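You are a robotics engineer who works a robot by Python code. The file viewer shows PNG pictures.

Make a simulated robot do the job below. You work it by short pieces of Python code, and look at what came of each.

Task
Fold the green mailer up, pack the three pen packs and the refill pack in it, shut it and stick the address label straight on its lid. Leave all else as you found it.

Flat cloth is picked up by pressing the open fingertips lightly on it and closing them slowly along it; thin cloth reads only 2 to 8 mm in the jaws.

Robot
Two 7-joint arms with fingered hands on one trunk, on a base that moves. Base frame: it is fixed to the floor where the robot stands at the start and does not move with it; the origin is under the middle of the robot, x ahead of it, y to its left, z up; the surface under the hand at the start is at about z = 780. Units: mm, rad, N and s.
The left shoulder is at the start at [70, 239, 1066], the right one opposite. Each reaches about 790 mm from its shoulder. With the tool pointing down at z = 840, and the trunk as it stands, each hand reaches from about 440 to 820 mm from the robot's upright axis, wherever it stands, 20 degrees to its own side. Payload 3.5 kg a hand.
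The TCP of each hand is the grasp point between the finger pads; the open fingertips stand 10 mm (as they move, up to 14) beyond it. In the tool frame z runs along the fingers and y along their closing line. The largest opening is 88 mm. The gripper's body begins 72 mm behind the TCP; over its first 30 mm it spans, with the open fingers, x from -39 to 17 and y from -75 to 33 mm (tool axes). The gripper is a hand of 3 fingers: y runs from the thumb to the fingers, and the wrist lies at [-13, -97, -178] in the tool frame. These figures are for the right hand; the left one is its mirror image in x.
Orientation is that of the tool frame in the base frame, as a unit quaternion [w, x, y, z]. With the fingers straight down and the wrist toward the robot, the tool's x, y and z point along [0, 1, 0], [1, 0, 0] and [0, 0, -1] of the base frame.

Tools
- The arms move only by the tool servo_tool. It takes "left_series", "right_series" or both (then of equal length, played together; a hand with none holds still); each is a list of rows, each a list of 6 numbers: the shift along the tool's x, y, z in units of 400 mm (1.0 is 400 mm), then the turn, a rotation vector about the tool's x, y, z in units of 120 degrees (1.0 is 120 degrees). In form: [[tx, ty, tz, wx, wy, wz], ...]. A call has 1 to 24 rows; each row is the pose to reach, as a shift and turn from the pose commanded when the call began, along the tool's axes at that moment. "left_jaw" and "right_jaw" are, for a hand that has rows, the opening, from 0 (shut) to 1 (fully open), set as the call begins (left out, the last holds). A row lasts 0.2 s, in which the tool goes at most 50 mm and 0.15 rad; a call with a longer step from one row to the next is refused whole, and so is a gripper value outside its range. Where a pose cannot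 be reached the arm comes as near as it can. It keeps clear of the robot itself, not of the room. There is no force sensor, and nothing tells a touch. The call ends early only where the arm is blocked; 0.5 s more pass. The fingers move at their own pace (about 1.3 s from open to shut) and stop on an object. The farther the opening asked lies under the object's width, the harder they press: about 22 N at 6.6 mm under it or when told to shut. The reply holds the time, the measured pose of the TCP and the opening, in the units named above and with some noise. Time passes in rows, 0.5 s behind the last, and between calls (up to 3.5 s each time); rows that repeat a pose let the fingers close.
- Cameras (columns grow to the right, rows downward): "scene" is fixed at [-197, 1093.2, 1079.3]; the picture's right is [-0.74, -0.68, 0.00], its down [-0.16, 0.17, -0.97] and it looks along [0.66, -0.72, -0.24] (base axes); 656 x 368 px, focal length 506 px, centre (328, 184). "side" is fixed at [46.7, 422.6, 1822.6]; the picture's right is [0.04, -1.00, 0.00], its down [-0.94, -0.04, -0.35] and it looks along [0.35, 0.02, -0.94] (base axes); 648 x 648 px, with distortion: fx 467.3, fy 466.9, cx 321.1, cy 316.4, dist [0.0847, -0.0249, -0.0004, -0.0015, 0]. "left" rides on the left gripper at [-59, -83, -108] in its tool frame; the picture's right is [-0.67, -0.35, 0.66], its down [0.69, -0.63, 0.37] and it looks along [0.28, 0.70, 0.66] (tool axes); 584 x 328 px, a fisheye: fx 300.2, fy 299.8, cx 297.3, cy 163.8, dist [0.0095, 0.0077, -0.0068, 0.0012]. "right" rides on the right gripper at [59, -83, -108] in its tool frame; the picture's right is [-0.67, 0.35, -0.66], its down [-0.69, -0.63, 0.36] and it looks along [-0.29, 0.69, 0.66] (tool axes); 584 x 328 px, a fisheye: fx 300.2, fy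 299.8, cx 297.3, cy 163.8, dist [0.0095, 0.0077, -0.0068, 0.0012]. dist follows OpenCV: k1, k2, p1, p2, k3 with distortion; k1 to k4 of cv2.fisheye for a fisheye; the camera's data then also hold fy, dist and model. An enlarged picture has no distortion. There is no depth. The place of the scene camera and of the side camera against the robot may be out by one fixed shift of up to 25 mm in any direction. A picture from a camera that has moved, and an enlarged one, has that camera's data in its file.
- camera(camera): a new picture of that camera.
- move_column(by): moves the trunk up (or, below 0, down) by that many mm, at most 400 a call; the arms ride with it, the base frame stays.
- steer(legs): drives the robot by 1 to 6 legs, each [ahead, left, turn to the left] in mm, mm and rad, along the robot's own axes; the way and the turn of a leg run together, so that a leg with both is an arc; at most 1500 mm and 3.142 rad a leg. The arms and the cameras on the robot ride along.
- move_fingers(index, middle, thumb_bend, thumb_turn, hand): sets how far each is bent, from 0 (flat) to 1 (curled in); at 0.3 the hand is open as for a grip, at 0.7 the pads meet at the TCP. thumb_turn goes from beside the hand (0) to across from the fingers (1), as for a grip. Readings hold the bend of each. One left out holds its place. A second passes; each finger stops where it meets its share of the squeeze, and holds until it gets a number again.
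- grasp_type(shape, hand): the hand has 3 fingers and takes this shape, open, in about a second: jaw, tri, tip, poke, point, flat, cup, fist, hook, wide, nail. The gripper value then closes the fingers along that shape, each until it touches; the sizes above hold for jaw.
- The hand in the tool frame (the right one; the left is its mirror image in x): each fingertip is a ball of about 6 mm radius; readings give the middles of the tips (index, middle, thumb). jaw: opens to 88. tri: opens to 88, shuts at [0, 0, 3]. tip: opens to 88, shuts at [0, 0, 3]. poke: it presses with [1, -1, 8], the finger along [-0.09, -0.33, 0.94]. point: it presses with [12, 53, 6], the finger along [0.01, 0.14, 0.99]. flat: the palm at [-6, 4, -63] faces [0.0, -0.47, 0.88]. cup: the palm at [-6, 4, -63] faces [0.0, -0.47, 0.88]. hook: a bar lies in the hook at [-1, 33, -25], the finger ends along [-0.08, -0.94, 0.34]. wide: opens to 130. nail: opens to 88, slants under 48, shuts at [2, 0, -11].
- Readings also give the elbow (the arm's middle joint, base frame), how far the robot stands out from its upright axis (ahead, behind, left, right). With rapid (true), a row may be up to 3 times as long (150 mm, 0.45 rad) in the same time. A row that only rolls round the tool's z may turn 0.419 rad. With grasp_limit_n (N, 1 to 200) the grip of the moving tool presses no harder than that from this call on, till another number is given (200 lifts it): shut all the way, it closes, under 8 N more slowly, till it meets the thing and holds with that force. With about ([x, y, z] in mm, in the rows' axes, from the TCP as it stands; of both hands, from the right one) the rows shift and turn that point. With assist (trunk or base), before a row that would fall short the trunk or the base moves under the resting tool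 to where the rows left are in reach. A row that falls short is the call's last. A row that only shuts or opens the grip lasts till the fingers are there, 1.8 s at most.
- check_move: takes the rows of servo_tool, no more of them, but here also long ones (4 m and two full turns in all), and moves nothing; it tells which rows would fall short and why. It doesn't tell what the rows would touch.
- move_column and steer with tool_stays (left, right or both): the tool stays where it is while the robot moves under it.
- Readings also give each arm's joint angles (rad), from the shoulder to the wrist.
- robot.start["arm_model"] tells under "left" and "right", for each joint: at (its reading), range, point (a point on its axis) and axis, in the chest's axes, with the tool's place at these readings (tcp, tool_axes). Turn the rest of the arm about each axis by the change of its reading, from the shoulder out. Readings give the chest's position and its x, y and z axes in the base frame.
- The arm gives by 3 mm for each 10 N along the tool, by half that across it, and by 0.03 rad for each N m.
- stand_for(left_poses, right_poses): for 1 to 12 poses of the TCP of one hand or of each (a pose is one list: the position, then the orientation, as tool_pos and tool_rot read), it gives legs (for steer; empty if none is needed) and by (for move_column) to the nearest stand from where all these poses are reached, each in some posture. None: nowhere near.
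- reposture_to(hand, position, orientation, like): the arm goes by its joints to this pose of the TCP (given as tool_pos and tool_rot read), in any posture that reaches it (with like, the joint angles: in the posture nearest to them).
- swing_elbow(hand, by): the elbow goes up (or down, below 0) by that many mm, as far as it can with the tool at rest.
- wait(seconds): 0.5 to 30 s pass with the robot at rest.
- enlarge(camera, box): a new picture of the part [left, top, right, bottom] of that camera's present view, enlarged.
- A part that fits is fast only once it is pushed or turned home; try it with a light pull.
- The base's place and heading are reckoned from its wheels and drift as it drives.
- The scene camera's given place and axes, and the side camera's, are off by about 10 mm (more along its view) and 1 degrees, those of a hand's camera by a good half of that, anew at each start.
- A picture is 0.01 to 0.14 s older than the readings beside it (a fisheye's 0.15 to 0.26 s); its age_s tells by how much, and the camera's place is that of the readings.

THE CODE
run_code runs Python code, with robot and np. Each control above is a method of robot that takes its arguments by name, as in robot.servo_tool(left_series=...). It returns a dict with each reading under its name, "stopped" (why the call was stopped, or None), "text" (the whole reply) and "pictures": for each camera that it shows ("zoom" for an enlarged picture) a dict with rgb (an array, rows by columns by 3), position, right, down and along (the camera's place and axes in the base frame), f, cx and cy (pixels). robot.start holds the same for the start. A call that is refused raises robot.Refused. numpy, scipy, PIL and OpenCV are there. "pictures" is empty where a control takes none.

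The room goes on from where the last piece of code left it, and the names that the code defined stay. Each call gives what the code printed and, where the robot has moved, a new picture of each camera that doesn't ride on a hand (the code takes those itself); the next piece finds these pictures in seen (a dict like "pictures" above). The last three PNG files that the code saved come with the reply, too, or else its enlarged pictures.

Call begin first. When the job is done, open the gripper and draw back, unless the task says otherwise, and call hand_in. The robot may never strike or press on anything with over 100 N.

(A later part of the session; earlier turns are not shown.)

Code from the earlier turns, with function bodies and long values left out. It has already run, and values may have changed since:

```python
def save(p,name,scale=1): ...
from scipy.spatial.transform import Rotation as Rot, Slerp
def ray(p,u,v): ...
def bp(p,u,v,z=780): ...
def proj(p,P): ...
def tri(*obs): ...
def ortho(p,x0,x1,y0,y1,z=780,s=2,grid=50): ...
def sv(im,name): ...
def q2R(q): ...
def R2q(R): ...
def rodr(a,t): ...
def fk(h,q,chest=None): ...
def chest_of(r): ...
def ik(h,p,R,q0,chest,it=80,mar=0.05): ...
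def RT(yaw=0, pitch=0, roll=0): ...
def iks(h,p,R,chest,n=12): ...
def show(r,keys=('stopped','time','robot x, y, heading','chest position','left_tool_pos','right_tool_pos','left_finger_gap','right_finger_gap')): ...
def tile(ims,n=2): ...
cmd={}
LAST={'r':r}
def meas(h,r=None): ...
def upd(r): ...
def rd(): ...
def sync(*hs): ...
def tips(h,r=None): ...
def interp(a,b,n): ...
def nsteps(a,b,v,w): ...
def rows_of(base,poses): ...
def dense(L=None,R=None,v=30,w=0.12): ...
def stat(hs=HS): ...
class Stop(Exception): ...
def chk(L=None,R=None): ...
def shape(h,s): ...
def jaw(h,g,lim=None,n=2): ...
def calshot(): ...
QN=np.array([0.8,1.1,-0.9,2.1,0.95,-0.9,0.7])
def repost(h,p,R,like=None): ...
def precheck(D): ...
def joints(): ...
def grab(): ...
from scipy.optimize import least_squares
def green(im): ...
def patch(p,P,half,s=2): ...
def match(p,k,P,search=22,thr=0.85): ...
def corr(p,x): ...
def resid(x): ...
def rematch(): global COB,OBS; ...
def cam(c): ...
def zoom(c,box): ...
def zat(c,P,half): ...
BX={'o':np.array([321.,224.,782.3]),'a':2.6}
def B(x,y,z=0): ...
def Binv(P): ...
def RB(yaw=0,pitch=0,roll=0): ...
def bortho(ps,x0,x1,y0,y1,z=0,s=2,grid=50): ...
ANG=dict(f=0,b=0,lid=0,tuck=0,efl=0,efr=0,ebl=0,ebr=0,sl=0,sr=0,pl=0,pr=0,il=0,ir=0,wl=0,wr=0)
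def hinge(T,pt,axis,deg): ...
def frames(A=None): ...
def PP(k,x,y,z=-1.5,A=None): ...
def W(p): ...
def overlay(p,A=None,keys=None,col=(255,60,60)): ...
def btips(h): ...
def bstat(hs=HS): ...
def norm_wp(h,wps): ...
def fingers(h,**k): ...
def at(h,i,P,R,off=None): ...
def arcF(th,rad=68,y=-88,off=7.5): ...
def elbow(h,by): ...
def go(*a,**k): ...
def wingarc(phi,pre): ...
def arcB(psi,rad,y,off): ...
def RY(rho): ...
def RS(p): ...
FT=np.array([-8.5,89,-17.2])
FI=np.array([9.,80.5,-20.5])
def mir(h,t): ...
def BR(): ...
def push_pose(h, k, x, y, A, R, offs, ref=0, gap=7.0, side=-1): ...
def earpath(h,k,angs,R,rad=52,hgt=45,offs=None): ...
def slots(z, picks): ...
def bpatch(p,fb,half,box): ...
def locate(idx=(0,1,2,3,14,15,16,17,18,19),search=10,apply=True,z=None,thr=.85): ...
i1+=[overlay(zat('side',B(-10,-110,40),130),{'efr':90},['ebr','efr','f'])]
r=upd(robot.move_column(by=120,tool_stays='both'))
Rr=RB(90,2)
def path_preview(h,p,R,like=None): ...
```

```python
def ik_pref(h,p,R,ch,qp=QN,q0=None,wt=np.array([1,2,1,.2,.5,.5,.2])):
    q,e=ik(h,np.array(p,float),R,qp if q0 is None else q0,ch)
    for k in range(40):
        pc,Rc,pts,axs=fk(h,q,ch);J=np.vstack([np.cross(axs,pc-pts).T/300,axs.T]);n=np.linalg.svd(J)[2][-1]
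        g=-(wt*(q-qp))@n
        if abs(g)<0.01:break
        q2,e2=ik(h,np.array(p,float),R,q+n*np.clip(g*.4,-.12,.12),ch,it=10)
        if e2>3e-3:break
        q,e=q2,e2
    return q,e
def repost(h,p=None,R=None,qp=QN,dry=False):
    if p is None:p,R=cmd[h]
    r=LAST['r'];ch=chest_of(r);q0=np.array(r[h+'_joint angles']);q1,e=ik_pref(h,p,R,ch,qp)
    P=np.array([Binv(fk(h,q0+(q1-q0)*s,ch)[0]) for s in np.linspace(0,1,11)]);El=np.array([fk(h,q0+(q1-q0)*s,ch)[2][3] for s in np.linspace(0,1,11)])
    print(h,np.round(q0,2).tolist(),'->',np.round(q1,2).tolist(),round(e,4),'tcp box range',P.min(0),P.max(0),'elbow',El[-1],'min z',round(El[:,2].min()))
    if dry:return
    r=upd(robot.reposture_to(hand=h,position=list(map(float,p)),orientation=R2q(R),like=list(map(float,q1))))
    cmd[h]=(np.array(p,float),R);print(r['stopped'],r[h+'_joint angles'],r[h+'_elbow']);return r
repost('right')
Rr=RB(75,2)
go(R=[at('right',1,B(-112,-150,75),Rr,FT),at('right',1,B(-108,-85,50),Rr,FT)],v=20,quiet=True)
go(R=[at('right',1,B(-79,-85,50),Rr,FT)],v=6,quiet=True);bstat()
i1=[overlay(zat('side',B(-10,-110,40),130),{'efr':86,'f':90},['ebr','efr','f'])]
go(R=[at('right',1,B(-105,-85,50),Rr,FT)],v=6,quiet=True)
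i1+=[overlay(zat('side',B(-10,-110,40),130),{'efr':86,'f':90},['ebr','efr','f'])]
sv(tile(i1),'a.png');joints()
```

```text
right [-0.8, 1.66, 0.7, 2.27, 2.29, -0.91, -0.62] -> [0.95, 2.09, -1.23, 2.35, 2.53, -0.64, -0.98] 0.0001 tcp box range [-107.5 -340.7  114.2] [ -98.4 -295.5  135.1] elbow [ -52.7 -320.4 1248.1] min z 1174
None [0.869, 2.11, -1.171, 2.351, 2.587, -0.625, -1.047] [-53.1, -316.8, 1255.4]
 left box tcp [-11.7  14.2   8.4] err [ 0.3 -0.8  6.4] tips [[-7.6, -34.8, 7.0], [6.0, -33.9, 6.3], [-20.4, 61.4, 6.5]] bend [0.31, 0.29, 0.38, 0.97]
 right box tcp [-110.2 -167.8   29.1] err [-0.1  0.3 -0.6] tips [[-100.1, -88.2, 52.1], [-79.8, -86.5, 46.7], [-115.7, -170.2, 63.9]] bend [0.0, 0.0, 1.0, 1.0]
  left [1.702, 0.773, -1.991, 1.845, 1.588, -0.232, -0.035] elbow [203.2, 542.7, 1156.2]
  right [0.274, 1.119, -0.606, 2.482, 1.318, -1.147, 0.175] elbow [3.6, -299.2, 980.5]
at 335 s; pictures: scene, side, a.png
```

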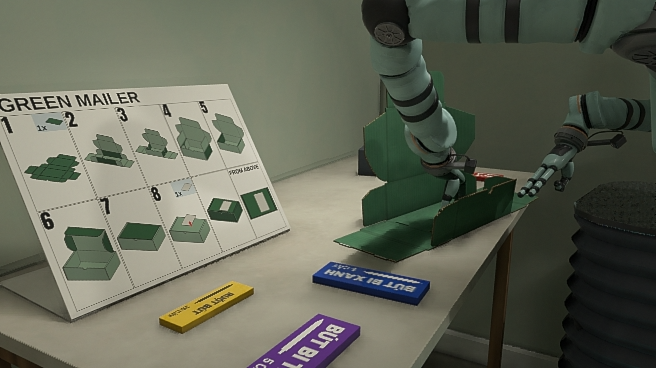

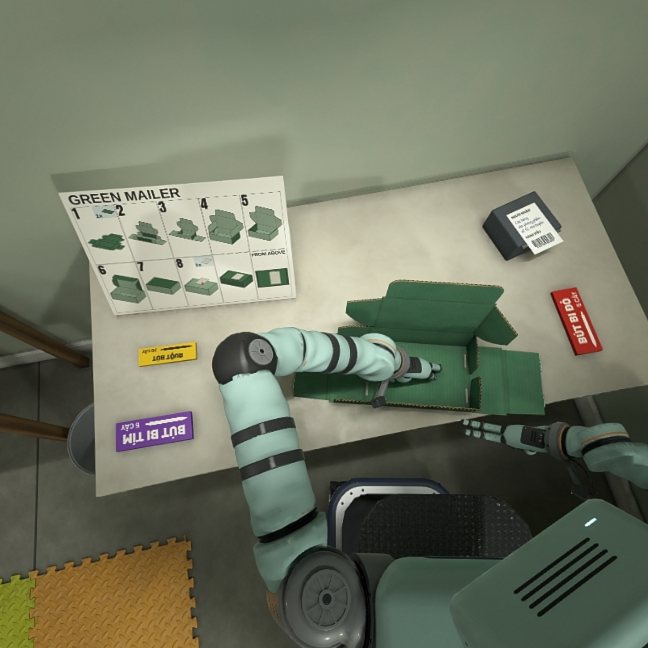

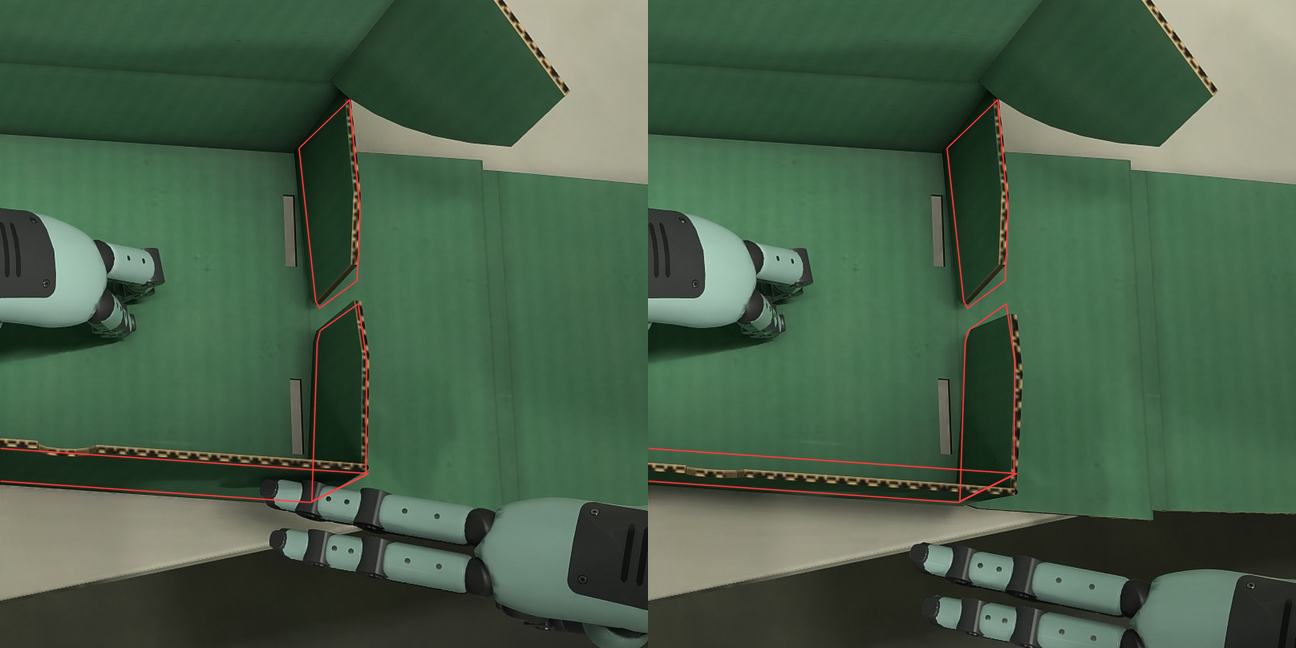

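```python
ANG.update(f=84,b=87,efr=84,ebr=86,lid=5)
go(R=[at('right',1,B(-110,-150,90),Rr,FT),at('right',1,B(-60,-190,150),RB(60,0),FT)],L=[B(-12,15,100),(B(-12,60,120),RB(-80)),(B(-10,270,110),RB(-80))],v=25,quiet=True)
shape('right','jaw');shape('left','poke');rd()
r=fingers('left',index=0.0,middle=0.0);upd(robot.wait(seconds=5));print(LAST['r']['left_fingertips'],LAST['r']['right_fingertips'])
locate()
go(R=[(B(-40,-110,125),RB(45)),(B(-8,-10,110),RB(45)),B(-8,-10,40)],v=25,quiet=True)
go(R=B(-8,-10,2),v=12,quiet=True)
FIL,FTL=mir('left',FI),mir('left',FT)
Rl=RB(-100,0)
go(L=[at('left',0,B(60,215,90),RB(-95,0),FIL),at('left',0,B(103,200,40),Rl,FIL),at('left',0,B(97,172,18),Rl,FIL)],v=20,quiet=True);bstat();joints()
sv(overlay(zat('side',B(0,0,40),310)),'a.png');sv(tile([overlay(cam('left')),overlay(cam('right'))]),'b.png')
```

```text
CHECK: ['right hand would fall short: row 5, 6, 7, 8, 9 (row 5: joint 4 at its end (1 is at the shoulder); short by 18.0 mm and 0.07 rad; another posture of the arm reaches the last pose; with assist the robot looks for a place from which the rows are in reach)'] of 17
Traceback (most recent call last):
  File "code59", line 3, in <module>
    go(R=[at('right',1,B(-110,-150,90),Rr,FT),at('right',1,B(-60,-190,150),RB(60,0),FT)],L=[B(-12,15,100),(B(-12,60,120),RB(-80)),(B(-10,270,110),RB(-80))],v=25,quiet=True)
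    ~~^^^^^^^^^^^^^^^^^^^^^^^^^^^^^^^^^^^^^^^^^^^^^^^^^^^^^^^^^^^^^^^^^^^^^^^^^^^^^^^^^^^^^^^^^^^^^^^^^^^^^^^^^^^^^^^^^^^^^^^^^^^^^^^^^^^^^^^^^^^^^^^^^^^^^^^^^^^^^^^^^^^^^^
  File "code31", line 7, in go
    r=_go(*a,**k)
  File "code16", line 18, in go
    if check and not precheck(D): raise Stop('unreachable')
                                  ^^^^^^^^^^^^^^^^^^^^^^^^^
Stop: unreachable
at 337 s; pictures: scene, side
```

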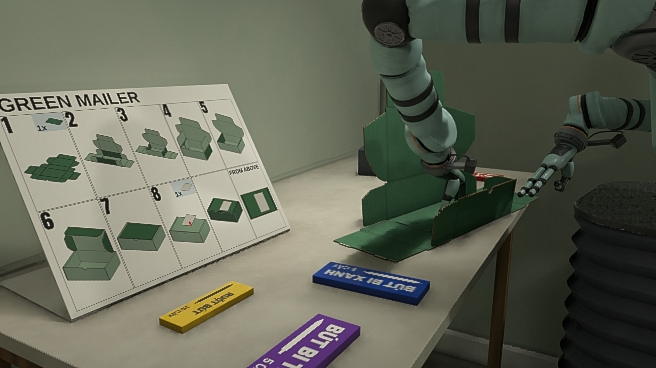

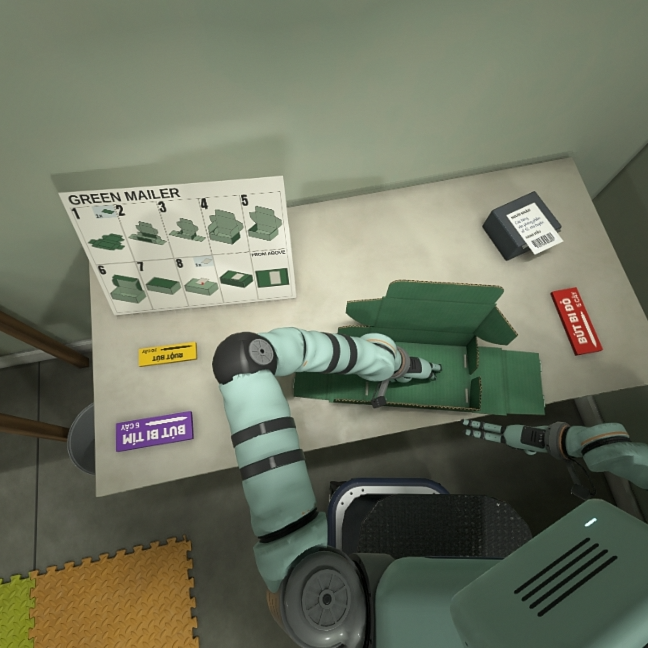

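```python
go(R=[at('right',1,B(-100,-200,65),RB(80,0),FT),at('right',1,B(-40,-220,120),RB(70,0),FT)],v=25,quiet=True)
go(L=B(-12,15,4),quiet=True)
p0,R0_=cmd['left']
go(L=(p0+[45,-6,0],Rot.from_euler('z',4,degrees=True).as_matrix()@R0_),v=6,quiet=True)
BX['o']=BX['o']+[45,-5,0];BX['a']+=4
go(L=cmd['left'][0]+[0,0,100],v=20,quiet=True)
sv(overlay(zat('side',B(0,0,40),310)),'a.png');joints()
```

```text
left [1.815, 0.862, -1.817, 1.817, 2.011, -0.51, -0.157] elbow [197.9, 555.8, 1198.6]
  right [-0.035, 1.71, -0.119, 2.297, 2.073, -0.789, -0.454] elbow [-30.1, -340.9, 1159.6]
at 344 s; pictures: scene, side, a.png
```

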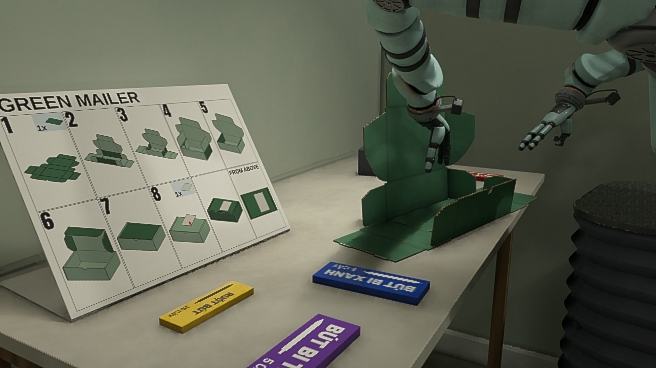

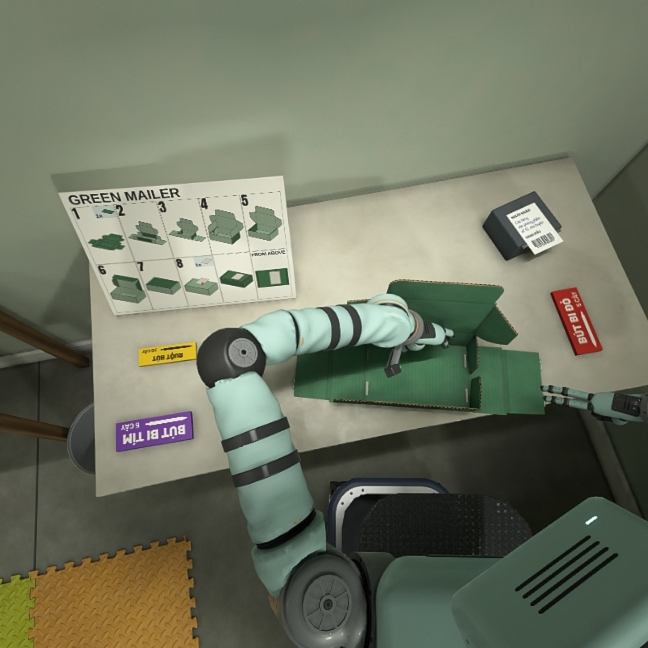

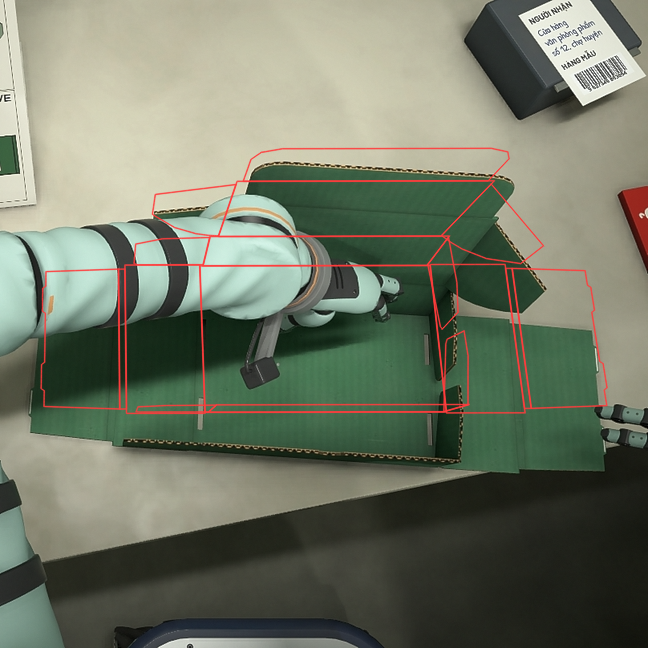

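```python
BX['o']=BX['o']-[45,-5,0];BX['a']-=4
go(L=[(B(-10,100,120),RB(-80)),(B(-10,270,110),RB(-80))],v=25,quiet=True)
locate()
Rr=RB(75,2)
go(R=[at('right',1,B(-100,-190,65),RB(80,0),FT),at('right',1,B(-108,-85,40),Rr,FT),at('right',1,B(-100,-22,22),Rr,FT)],v=20,quiet=True)
go(R=[at('right',1,B(-82+42,-22,22),Rr,FT)],v=6,quiet=True)
go(R=[at('right',1,B(-65,-22,22),Rr,FT)],v=8,quiet=True)
BX['o']=B(42,0,0);zs=zat('side',B(0,0,40),310)
sv(overlay(zs),'a.png');joints()
```

```text
locate 5 [292.75, 223.48, -1.21] max res 1.67
  left [1.426, 1.532, -1.573, 1.859, 2.569, -0.944, -0.998] elbow [43.8, 707.0, 1186.9]
  right [0.452, 0.841, -0.763, 2.26, 1.229, -1.255, 0.227] elbow [48.7, -237.6, 932.7]
at 355 s; pictures: scene, side, a.png
```

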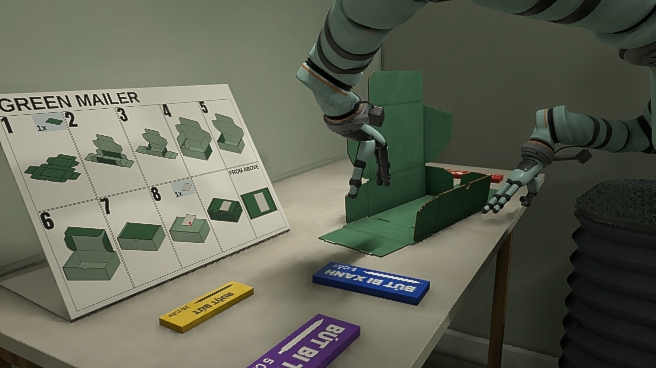

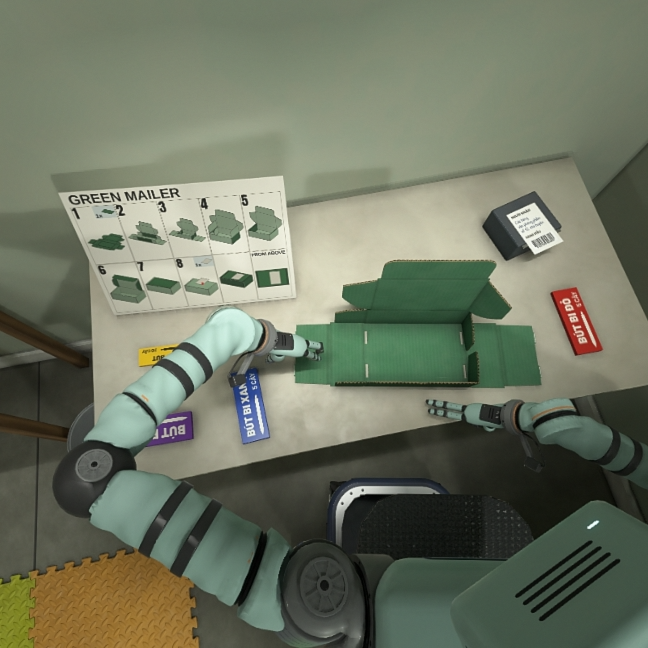

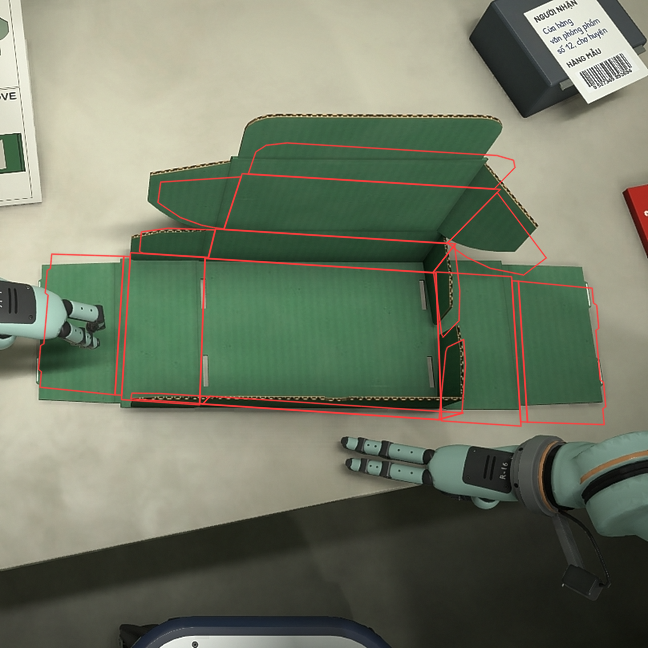

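```python
slots(zs,{0:(204,294),1:(205,371),2:(422,296),3:(430,371)});locate()
def fit(picks,free,prior=0.02):
    # picks: (picture,panel,x,y,u,v); free: names in ANG or 'X','Y','A'
    def setp(x):
        for n,v in zip(free,x):
            if n=='X':BX['o'][0]=v
            elif n=='Y':BX['o'][1]=v
            elif n=='A':BX['a']=float(v)
            else:ANG[n]=float(v)
    x0=np.array([{'X':BX['o'][0],'Y':BX['o'][1],'A':BX['a']}.get(n,ANG.get(n)) for n in free],float)
    def f(x):
        setp(x);o=[]
        for p,k,a,b,u,v in picks:
            P=W(PP(k,a,b));o+=list((proj(p,P)[0]-[u,v])*np.linalg.norm(P-p['position'])/p['f'])
        return np.r_[o,(x-x0)*prior]
    s=least_squares(f,x0);setp(s.x);print({n:round(v,1) for n,v in zip(free,s.x)},'res',np.round(s.fun[:-len(free)],1))
fit([(zs,'lid',293.8,105,231,157),(zs,'lid',293.8,-105,486,157),(zs,'wl',263.5,170.3,150,173),(zs,'wr',263.5,-170.3,537,226),(zs,'ebl',131.3,182.5,132,237),(zs,'tuck',362,0,372,117),(zs,'efl',-131.3,182.5,131,399)],['b','lid','wl','wr','tuck','f'])
go(R=[at('right',1,B(-115,-120,60),Rr,FT),at('right',1,B(-60,-200,140),RB(70,0),FT)],v=25,quiet=True)
shape('right','jaw');shape('left','poke');rd()
r=fingers('left',index=0.0,middle=0.0);upd(robot.wait(seconds=5));print(LAST['r']['left_fingertips'],LAST['r']['right_fingertips'])
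go(R=[(B(-40,-110,125),RB(45)),(B(-8,-10,110),RB(45)),B(-8,-10,40)],v=25,quiet=True)
go(R=B(-8,-10,2),v=12,quiet=True);bstat();joints()
```

```text
[337.6 227.3   2.2] [-0.   1.2  0.1 -0.3  1.4 -0.7 -1.5 -0.2]
locate 5 [339.24, 226.78, 2.38] max res 0.72
{'b': np.float64(86.4), 'lid': np.float64(-0.5), 'wl': np.float64(-0.7), 'wr': np.float64(45.9), 'tuck': np.float64(1.1), 'f': np.float64(85.0)} res [-0.6  0.  -0.5  0.7 -0.4  0.  -0.7 -0.7 -0.6  0.2  4.1 -0.4  1.1 -0. ]
[[-8.9, 79.7, -20.0], [8.7, 89.6, -16.8], [-5.4, -1.8, -34.3]] [[5.4, 49.2, 2.0], [-9.3, 49.4, 3.5], [0.0, -50.4, 1.2]]
 left box tcp [-42.1 267.3 111.1] err [-2.2 -0.5  1.1] tips [[-43.0, 185.2, 132.9], [-23.8, 179.2, 128.2], [-47.8, 268.6, 145.4]] bend [0.0, 0.0, 1.0, 1.0]
 right box tcp [ -7.9 -10.7   8.3] err [ 0.1 -0.7  6.3] tips [[23.2, 27.9, 7.5], [34.5, 19.2, 6.9], [-43.6, -46.2, 5.9]] bend [0.31, 0.3, 0.31, 0.97]
  left [1.426, 1.532, -1.573, 1.857, 2.569, -0.946, -0.997] elbow [49.0, 706.5, 1186.4]
  right [0.913, 0.56, -0.988, 1.805, 0.979, -1.278, 0.86] elbow [163.8, -136.5, 951.5]
at 372 s; pictures: scene, side, 567_zoom.png
```

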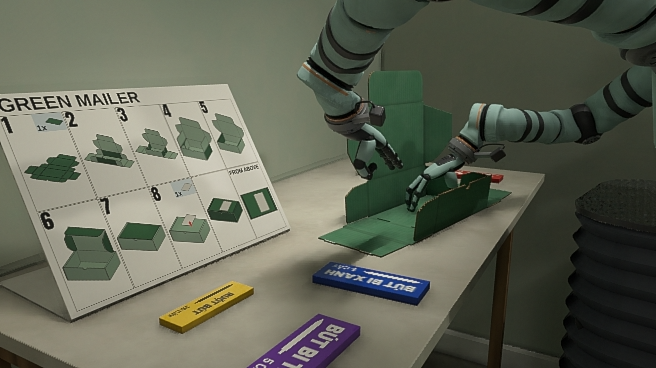

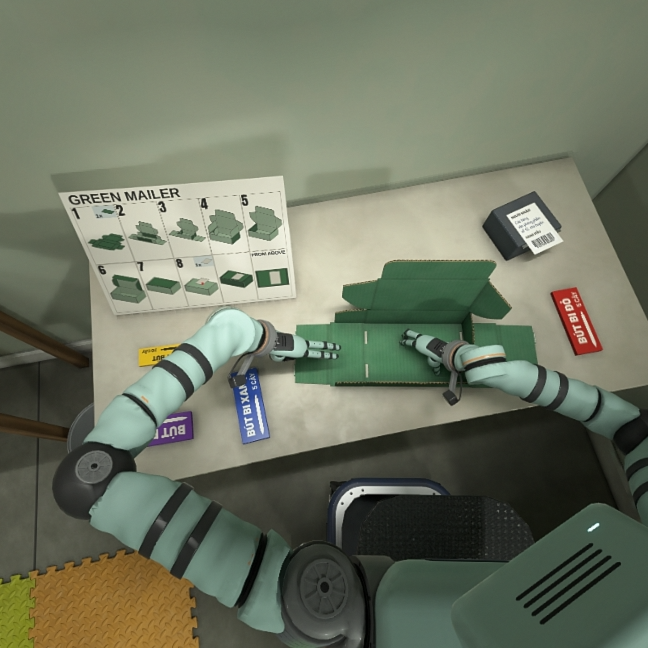

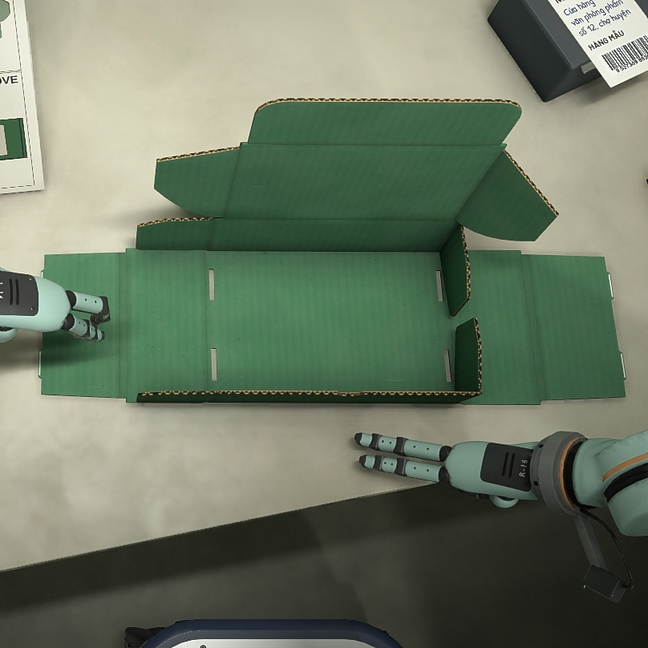

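```python
SIDE=cam('side');SCENE=cam('scene')
BD=[]
for a,b in (((231,85),(284,177)),((290,231),(296,298)),((70,319),(112,316))):
    P,e=tri((SCENE,*a),(SIDE,*b));BD.append(P);print(P,e,Binv(P))
nB=np.cross(BD[0]-BD[1],BD[2]-BD[1]);nB/=np.linalg.norm(nB)
if nB[0]>0:nB=-nB
print(nB.tolist())
def parts(h,pose):
    p,R=pose
    return {k:p+R@mir(h,t) for k,t in dict(wrist=[-13,-97,-178],flange=[-13,-64,-134],cam=[59,-83,-108]).items()}
for yaw in (-100,-92,-85):
    pose=at('left',0,B(97,172,18),RB(yaw,0),mir('left',FI))
    print(yaw,{k:(np.round(v).tolist(),round((v-BD[1])@nB)) for k,v in parts('left',pose).items()})
```

```text
[ 610.1  522.8 1044.2] [2.0, 2.0] [282.9 284.5 261.9]
[464.7 505.9 779.2] [0.2, 0.2] [137.  273.7  -3.1]
[396.  923.9 788.4] [0.9, 0.9] [ 85.7 694.2   6.1]
[-0.8623546772580408, -0.15234323126014507, 0.48284153767089905]
-100 {'wrist': ([474.0, 576.0, 958.0], 67), 'flange': ([470.0, 543.0, 914.0], 55), 'cam': ([401.0, 571.0, 888.0], 97)}
-92 {'wrist': ([450.0, 580.0, 958.0], 88), 'flange': ([450.0, 547.0, 914.0], 71), 'cam': ([378.0, 566.0, 888.0], 118)}
-85 {'wrist': ([428.0, 582.0, 958.0], 106), 'flange': ([432.0, 549.0, 914.0], 86), 'cam': ([358.0, 558.0, 888.0], 136)}
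at 372 s; pictures: none, as the robot has not moved
```

```python
FIL,FTL=mir('left',FI),mir('left',FT)
ANG.update(b=87,lid=0,wl=0,wr=46,tuck=0,f=85)
Rl=RB(-90,0)
go(L=[at('left',0,B(40,205,70),RB(-88,0),FIL),at('left',0,B(95,203,40),Rl,FIL),at('left',0,B(91,172,19),Rl,FIL)],v=20,quiet=True);joints()
go(L=earpath('left','ebl',range(0,65,8),Rl,rad=60,hgt=17),v=10,quiet=True);bstat()
i1=[overlay(zat('side',B(20,120,40),130),{'ebl':64},['ebl','efl','f','b'])]
locate(apply=False)
sv(tile(i1+[overlay(cam('right'),{'ebl':64},['ebl','efl','f','b'])]),'a.png');joints()
```

```text
left [1.161, 0.812, -1.093, 0.799, 2.503, -1.466, -1.175] elbow [160.9, 594.7, 1043.6]
  right [0.908, 0.56, -0.988, 1.806, 0.97, -1.272, 0.86] elbow [163.1, -130.9, 953.3]
 left box tcp [ 32.7 228.1  -3.5] err [-1.4  0.9 -1.1] tips [[22.5, 146.7, 16.3], [41.0, 137.6, 13.8], [27.3, 230.1, 30.8]] bend [0.0, 0.0, 1.0, 1.0]
 right box tcp [ -7.1 -10.7  10.2] err [ 0.9 -0.7  8.2] tips [[23.9, 28.0, 9.4], [34.7, 18.0, 8.7], [-40.9, -43.4, 7.7]] bend [0.31, 0.3, 0.38, 0.97]
locate 4 [339.23, 226.9, 2.38] max res 0.9
  left [1.023, 1.018, -1.096, 1.323, 2.347, -1.216, -1.014] elbow [114.4, 647.4, 1047.7]
  right [0.911, 0.56, -0.988, 1.803, 0.977, -1.276, 0.859] elbow [163.2, -132.5, 952.6]
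at 378 s; pictures: scene, side, a.png
```

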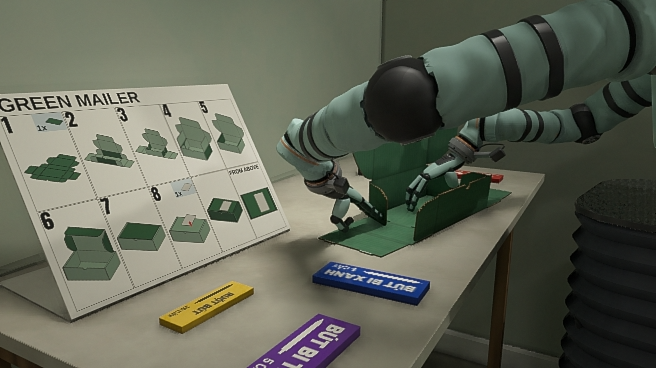

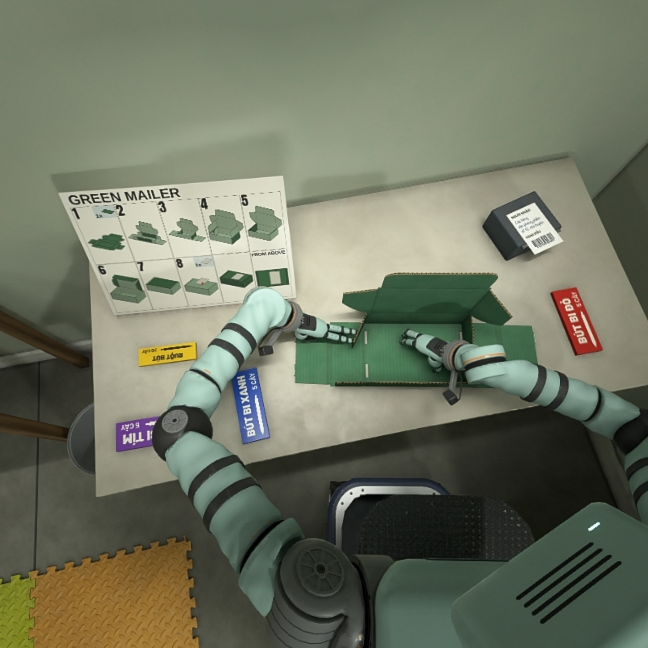

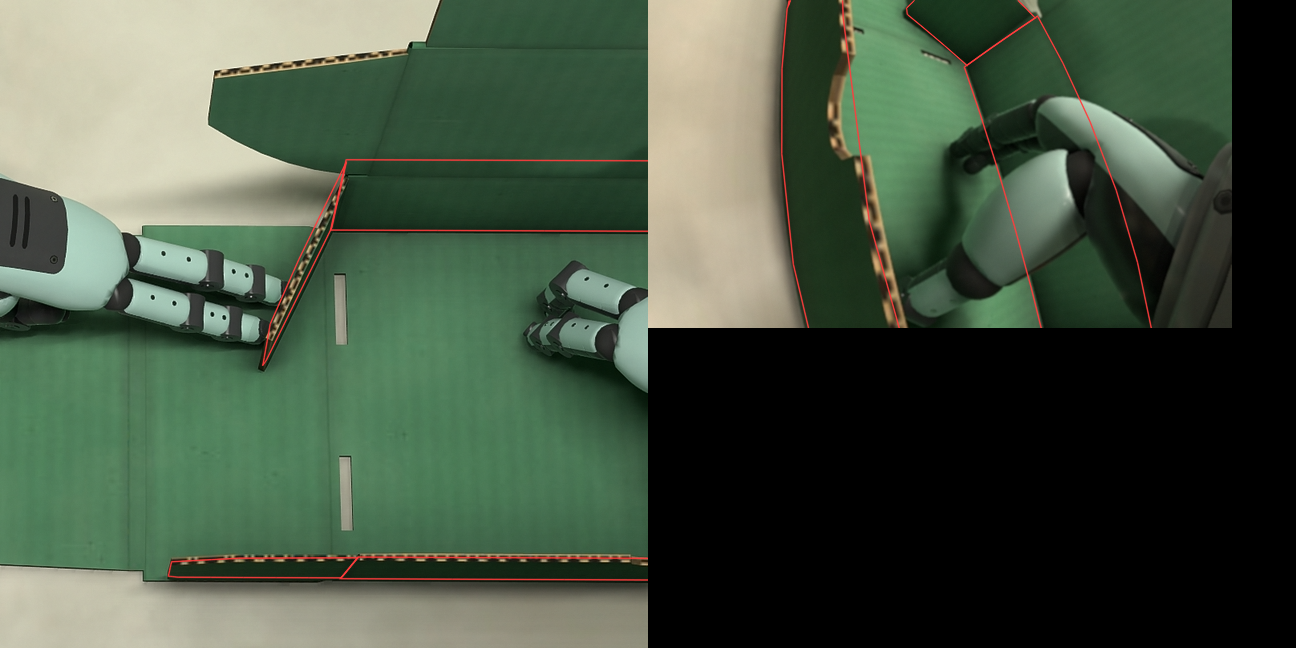

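```python
ANG.update(b=90)
go(L=earpath('left','ebl',[72,80,88,96,104,112,120,125,129],RB(-86,2),rad=64,hgt=19),v=10,quiet=True)
i1=[overlay(zat('side',B(0,110,40),130),{'ebl':129},['ebl','efl','f','b'])]
go(L=earpath('left','ebl',[115,100,85,70,55],RB(-86,2),rad=62,hgt=19),v=15,quiet=True)
Rl=RB(-82,0)
go(L=[at('left',1,B(0,215,30),Rl,FTL),at('left',1,B(-95,215,25),Rl,FTL),at('left',1,B(-92,170,14),Rl,FTL)],v=20,quiet=True);joints()
go(L=[earpath('left','efl',[a],RB(-82-a*.08,a*.02),rad=56,hgt=13)[0] for a in range(0,65,8)],v=10,quiet=True);bstat()
go(L=[earpath('left','efl',[a],RB(-88-(a-64)*.1,2),rad=58,hgt=13)[0] for a in (72,80,88,96,104,112,120,126,132,137)],v=10,quiet=True)
i1+=[overlay(zat('side',B(0,110,40),130),{'ebl':90,'efl':135},['ebl','efl','f','b'])]
go(L=earpath('left','efl',[120,100,85,70,55],RB(-90,2),rad=58,hgt=14),v=15,quiet=True)
sv(tile(i1),'a.png')
locate();zs=zat('side',B(0,0,40),200)
sv(overlay(zs,{'ebl':90,'efl':90},['ebl','efl','f','b','ebr','efr']),'b.png');joints()
```

```text
left [0.689, 1.436, -1.059, 1.981, 2.086, -0.78, -0.883] elbow [3.0, 724.7, 1095.9]
  right [0.911, 0.559, -0.99, 1.798, 0.977, -1.271, 0.853] elbow [166.5, -131.8, 950.9]
 left box tcp [-41.8 231.9  -6.1] err [ 0.1 -1.1 -2.4] tips [[-47.3, 151.4, 16.3], [-31.3, 137.9, 19.8], [-47.5, 234.1, 28.1]] bend [0.0, 0.0, 1.0, 1.0]
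 right box tcp [-6.7 -9.7  7.6] err [1.3 0.3 5.6] tips [[24.4, 28.9, 6.6], [35.2, 18.9, 5.9], [-39.6, -41.5, 7.2]] bend [0.31, 0.3, 0.38, 0.97]
locate 2 [339.43, 226.53, 2.36] max res 0.43
  left [0.827, 1.22, -1.025, 1.665, 2.283, -1.07, -1.014] elbow [55.3, 692.6, 1056.9]
  right [0.916, 0.559, -0.99, 1.799, 0.988, -1.283, 0.86] elbow [165.9, -134.6, 953.8]
at 397 s; pictures: scene, side, a.png, b.png
```

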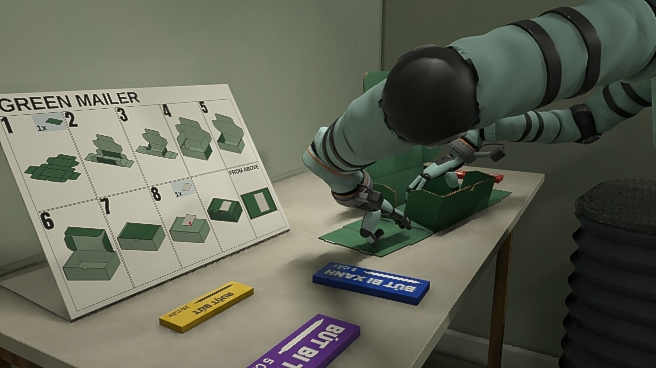

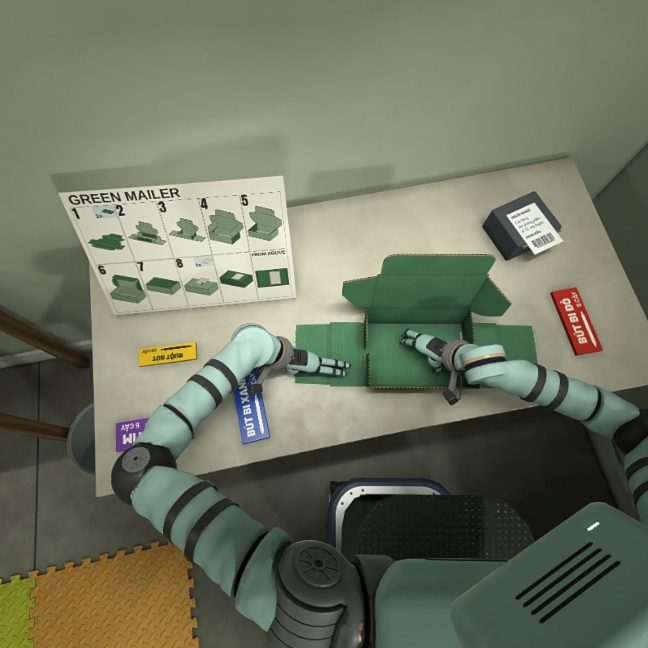

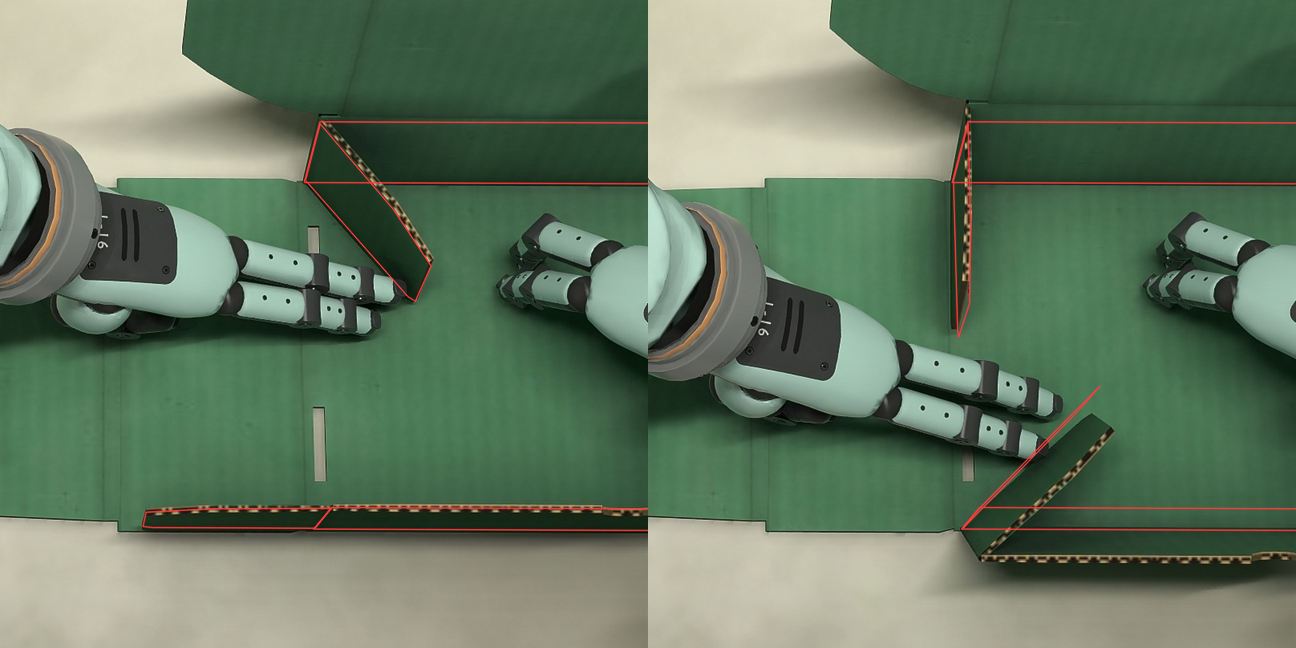

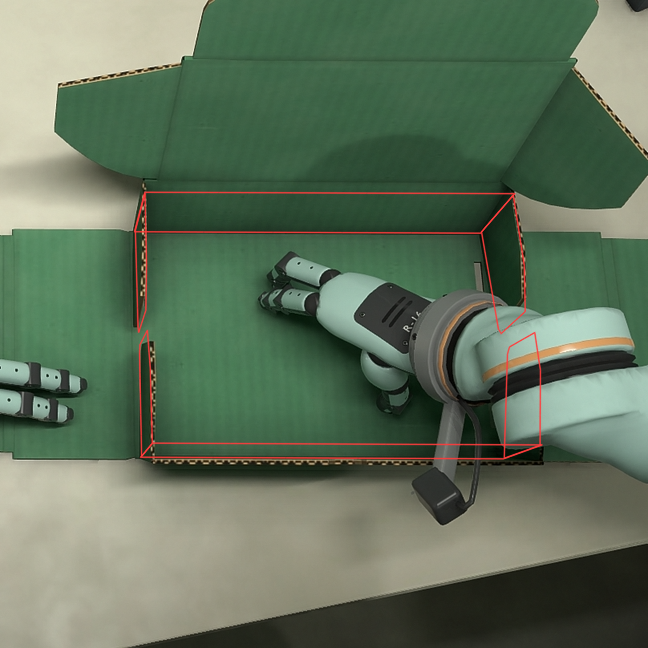

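```python
ANG.update(b=85,ebl=89,efl=92)
Rl=RB(-75,2)
go(L=[at('left',1,B(-50,190,30),RB(-85,2),FTL),at('left',1,B(-112,170,40),Rl,FTL),at('left',1,B(-108,70,45),Rl,FTL)],v=20,quiet=True)
go(L=[at('left',1,B(-80,70,45),Rl,FTL)],v=6,quiet=True)
go(L=[at('left',1,B(-105,70,45),Rl,FTL),at('left',1,B(-108,170,60),Rl,FTL),at('left',1,B(-20,210,110),RB(-88,5),FTL)],v=15,quiet=True)
go(R=[B(-8,-10,25),B(-8,-42,25)],v=20,rj=0.72,quiet=True);rd()
go(R=B(-8,-42,3),v=12,quiet=True)
shape('left','nail');jaw('left',0.35,n=6);r=fingers('left',index=0.0,middle=0.0);r=upd(robot.wait(seconds=6));print(r['left_fingertips'],r['left_bend'])
THL=np.array(r['left_fingertips'][2])
locate()
Rl=RB(-90,10)
go(L=[at('left',2,B(0,292,40),Rl,THL)],v=20,quiet=True)
for z in (8,5,3):
    go(L=at('left',2,B(0,286,z),Rl,THL),v=10,quiet=True);bstat(['left'])
bstat(['right']);joints()
sv(tile([zat('scene',B(0,270,20),100)['rgb'],overlay(cam('left'))]),'a.png')
```

```text
[[-10.3, 80.8, -20.8], [9.1, 88.8, -16.2], [-0.8, -21.8, -11.1]] [0.0, 0.0, 0.37, 1.0]
locate 2 [339.54, 226.73, 2.36] max res 0.34
 left box tcp [ -0.6 261.7  -1.4] err [-1.4 -0.9 -2.3] tips [[-10.8, 185.7, 33.1], [8.7, 177.1, 30.0], [-2.0, 285.1, 5.9]] bend [0.0, 0.0, 0.37, 1.0]
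 left box tcp [  1.4 263.2  -2.8] err [ 0.6  0.6 -0.7] tips [[-8.8, 187.2, 31.7], [10.6, 178.6, 28.6], [0.6, 287.9, 4.1]] bend [0.0, 0.0, 0.37, 1.0]
 left box tcp [  1.2 262.8  -3.2] err [0.4 0.2 0.9] tips [[-9.0, 186.8, 31.1], [10.4, 178.2, 28.0], [0.4, 287.5, 3.8]] bend [0.0, 0.0, 0.37, 1.0]
 right box tcp [ -8.5 -41.7  10. ] err [-0.4  0.5  7. ] tips [[13.1, -12.3, 7.6], [24.6, -21.3, 6.4], [-35.5, -68.3, 6.5]] bend [0.41, 0.41, 0.4, 0.99]
  left [0.857, 1.126, -0.981, 1.356, 2.566, -1.251, -1.227] elbow [71.6, 677.5, 1038.2]
  right [0.887, 0.649, -0.962, 1.854, 1.031, -1.26, 0.813] elbow [158.3, -159.4, 958.4]
at 425 s; pictures: scene, side, a.png
```

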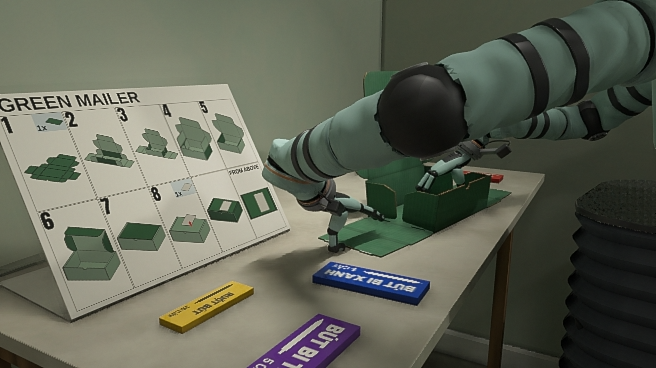

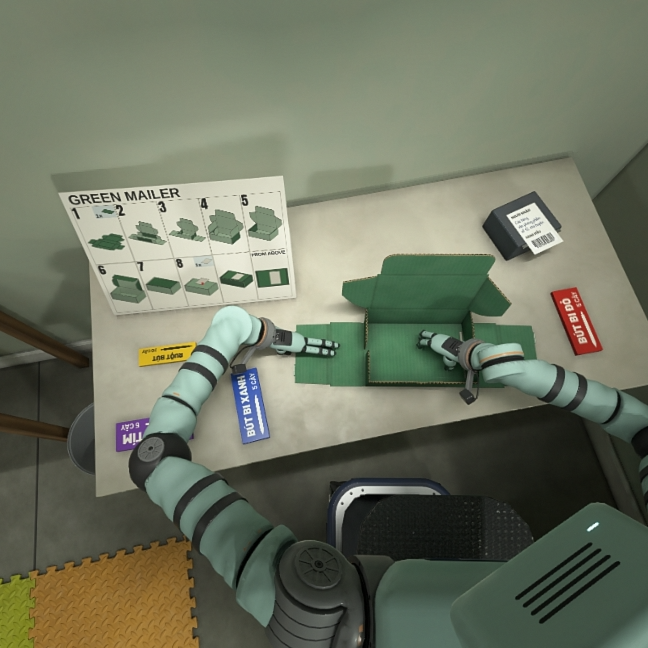

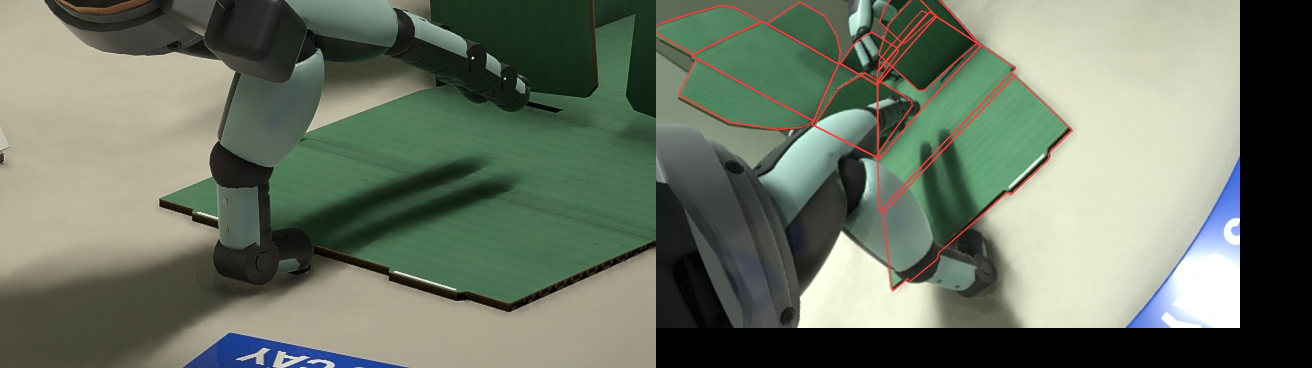

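```python
def strut(s,beta,pre,x=0):
    n='l' if s>0 else 'r'
    e=PP('i'+n,x,s*271,A={'s'+n:0,'p'+n:beta/2,'i'+n:beta/2});a=np.radians(beta)*.35
    return W(e+[0,s*5,5.6]+pre*np.array([0,-s*np.cos(a),-np.sin(a)]))
go(L=at('left',2,B(0,268,2.5),Rl,THL),v=4,quiet=True);bstat(['left'])
ims=[zat('scene',B(0,240,30),130)['rgb']]
go(L=[at('left',2,strut(1,b,8),Rl,THL) for b in (3,7,12,18,24,30)],v=8,quiet=True);bstat(['left'])
ims.append(zat('scene',B(0,240,30),130)['rgb'])
sv(tile(ims),'a.png')
```

```text
left box tcp [ -0.4 247.6  -2.8] err [-1.2  3.   1.8] tips [[-10.6, 171.3, 31.0], [8.9, 162.7, 27.9], [-0.8, 275.9, 3.5]] bend [0.0, 0.0, 0.38, 1.0]
 left box tcp [  0.  237.2  33.8] err [-0.8  2.4  0.1] tips [[-10.0, 161.1, 68.1], [9.4, 152.5, 65.0], [-0.1, 267.9, 39.7]] bend [0.0, 0.0, 0.38, 1.0]
at 428 s; pictures: scene, side, a.png
```

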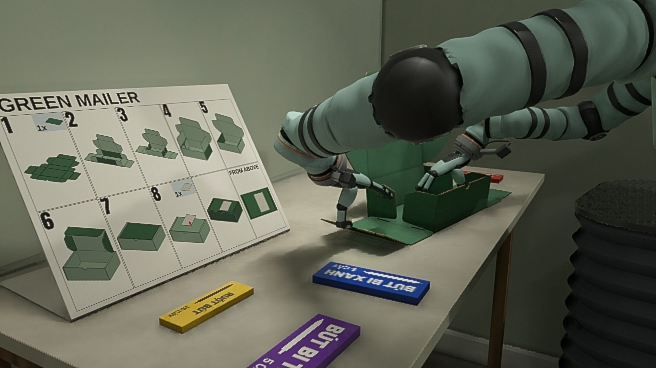

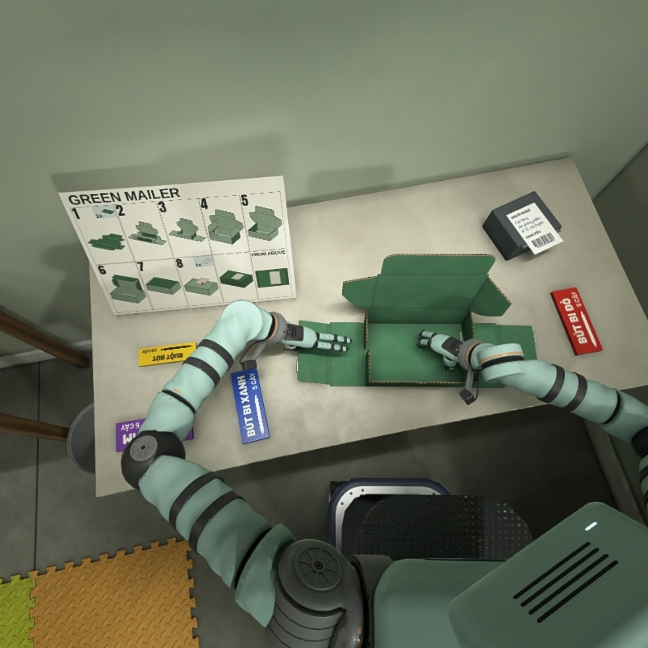

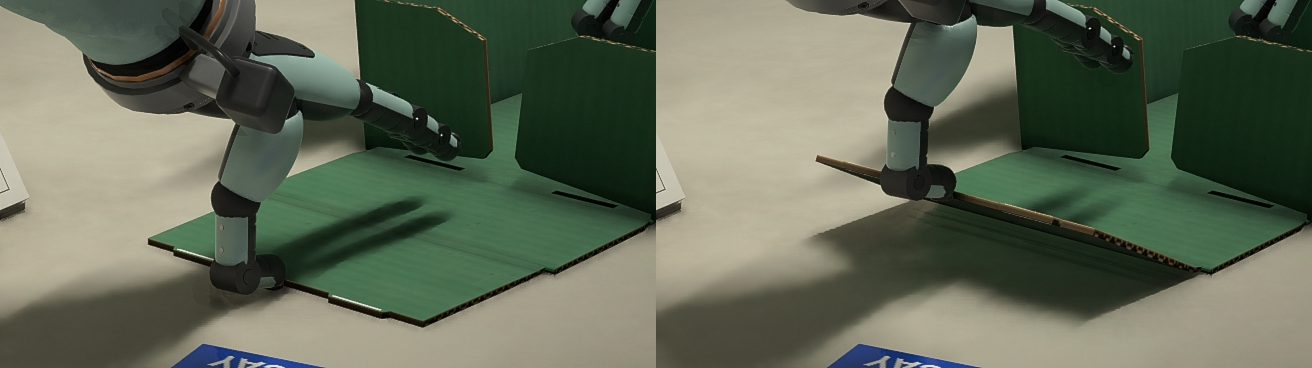

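```python
go(L=[at('left',2,strut(1,b,p),Rl,THL) for b,p in ((37,7),(44,7),(51,6),(58,5),(65,4),(72,3.5),(79,3))],v=8,quiet=True);bstat(['left'])
ims=[overlay(zat('scene',B(0,200,50),150),{'pl':38,'il':38},['sl','pl','il'])]
go(L=[at('left',2,strut(1,b,p),Rl,THL) for b,p in ((70,2),(60,0),(50,-4),(40,-12))],v=10,quiet=True);bstat(['left'])
zz=zat('scene',B(0,200,50),150);ims.append(overlay(zz,{'pl':20,'il':20},['sl','pl','il']))
sv(tile(ims),'a.png')
```

```text
left box tcp [ -0.2 190.2  73. ] err [-1.   0.9  1.6] tips [[-10.2, 114.2, 107.3], [9.2, 105.6, 104.2], [-0.5, 215.0, 81.1]] bend [0.0, 0.0, 0.37, 1.0]
 left box tcp [ -0.  248.5  48.6] err [-0.8  1.7 -0.4] tips [[-10.2, 172.6, 83.2], [9.2, 163.9, 80.2], [-1.0, 271.9, 56.1]] bend [0.0, 0.0, 0.37, 1.0]
at 434 s; pictures: scene, side, a.png
```

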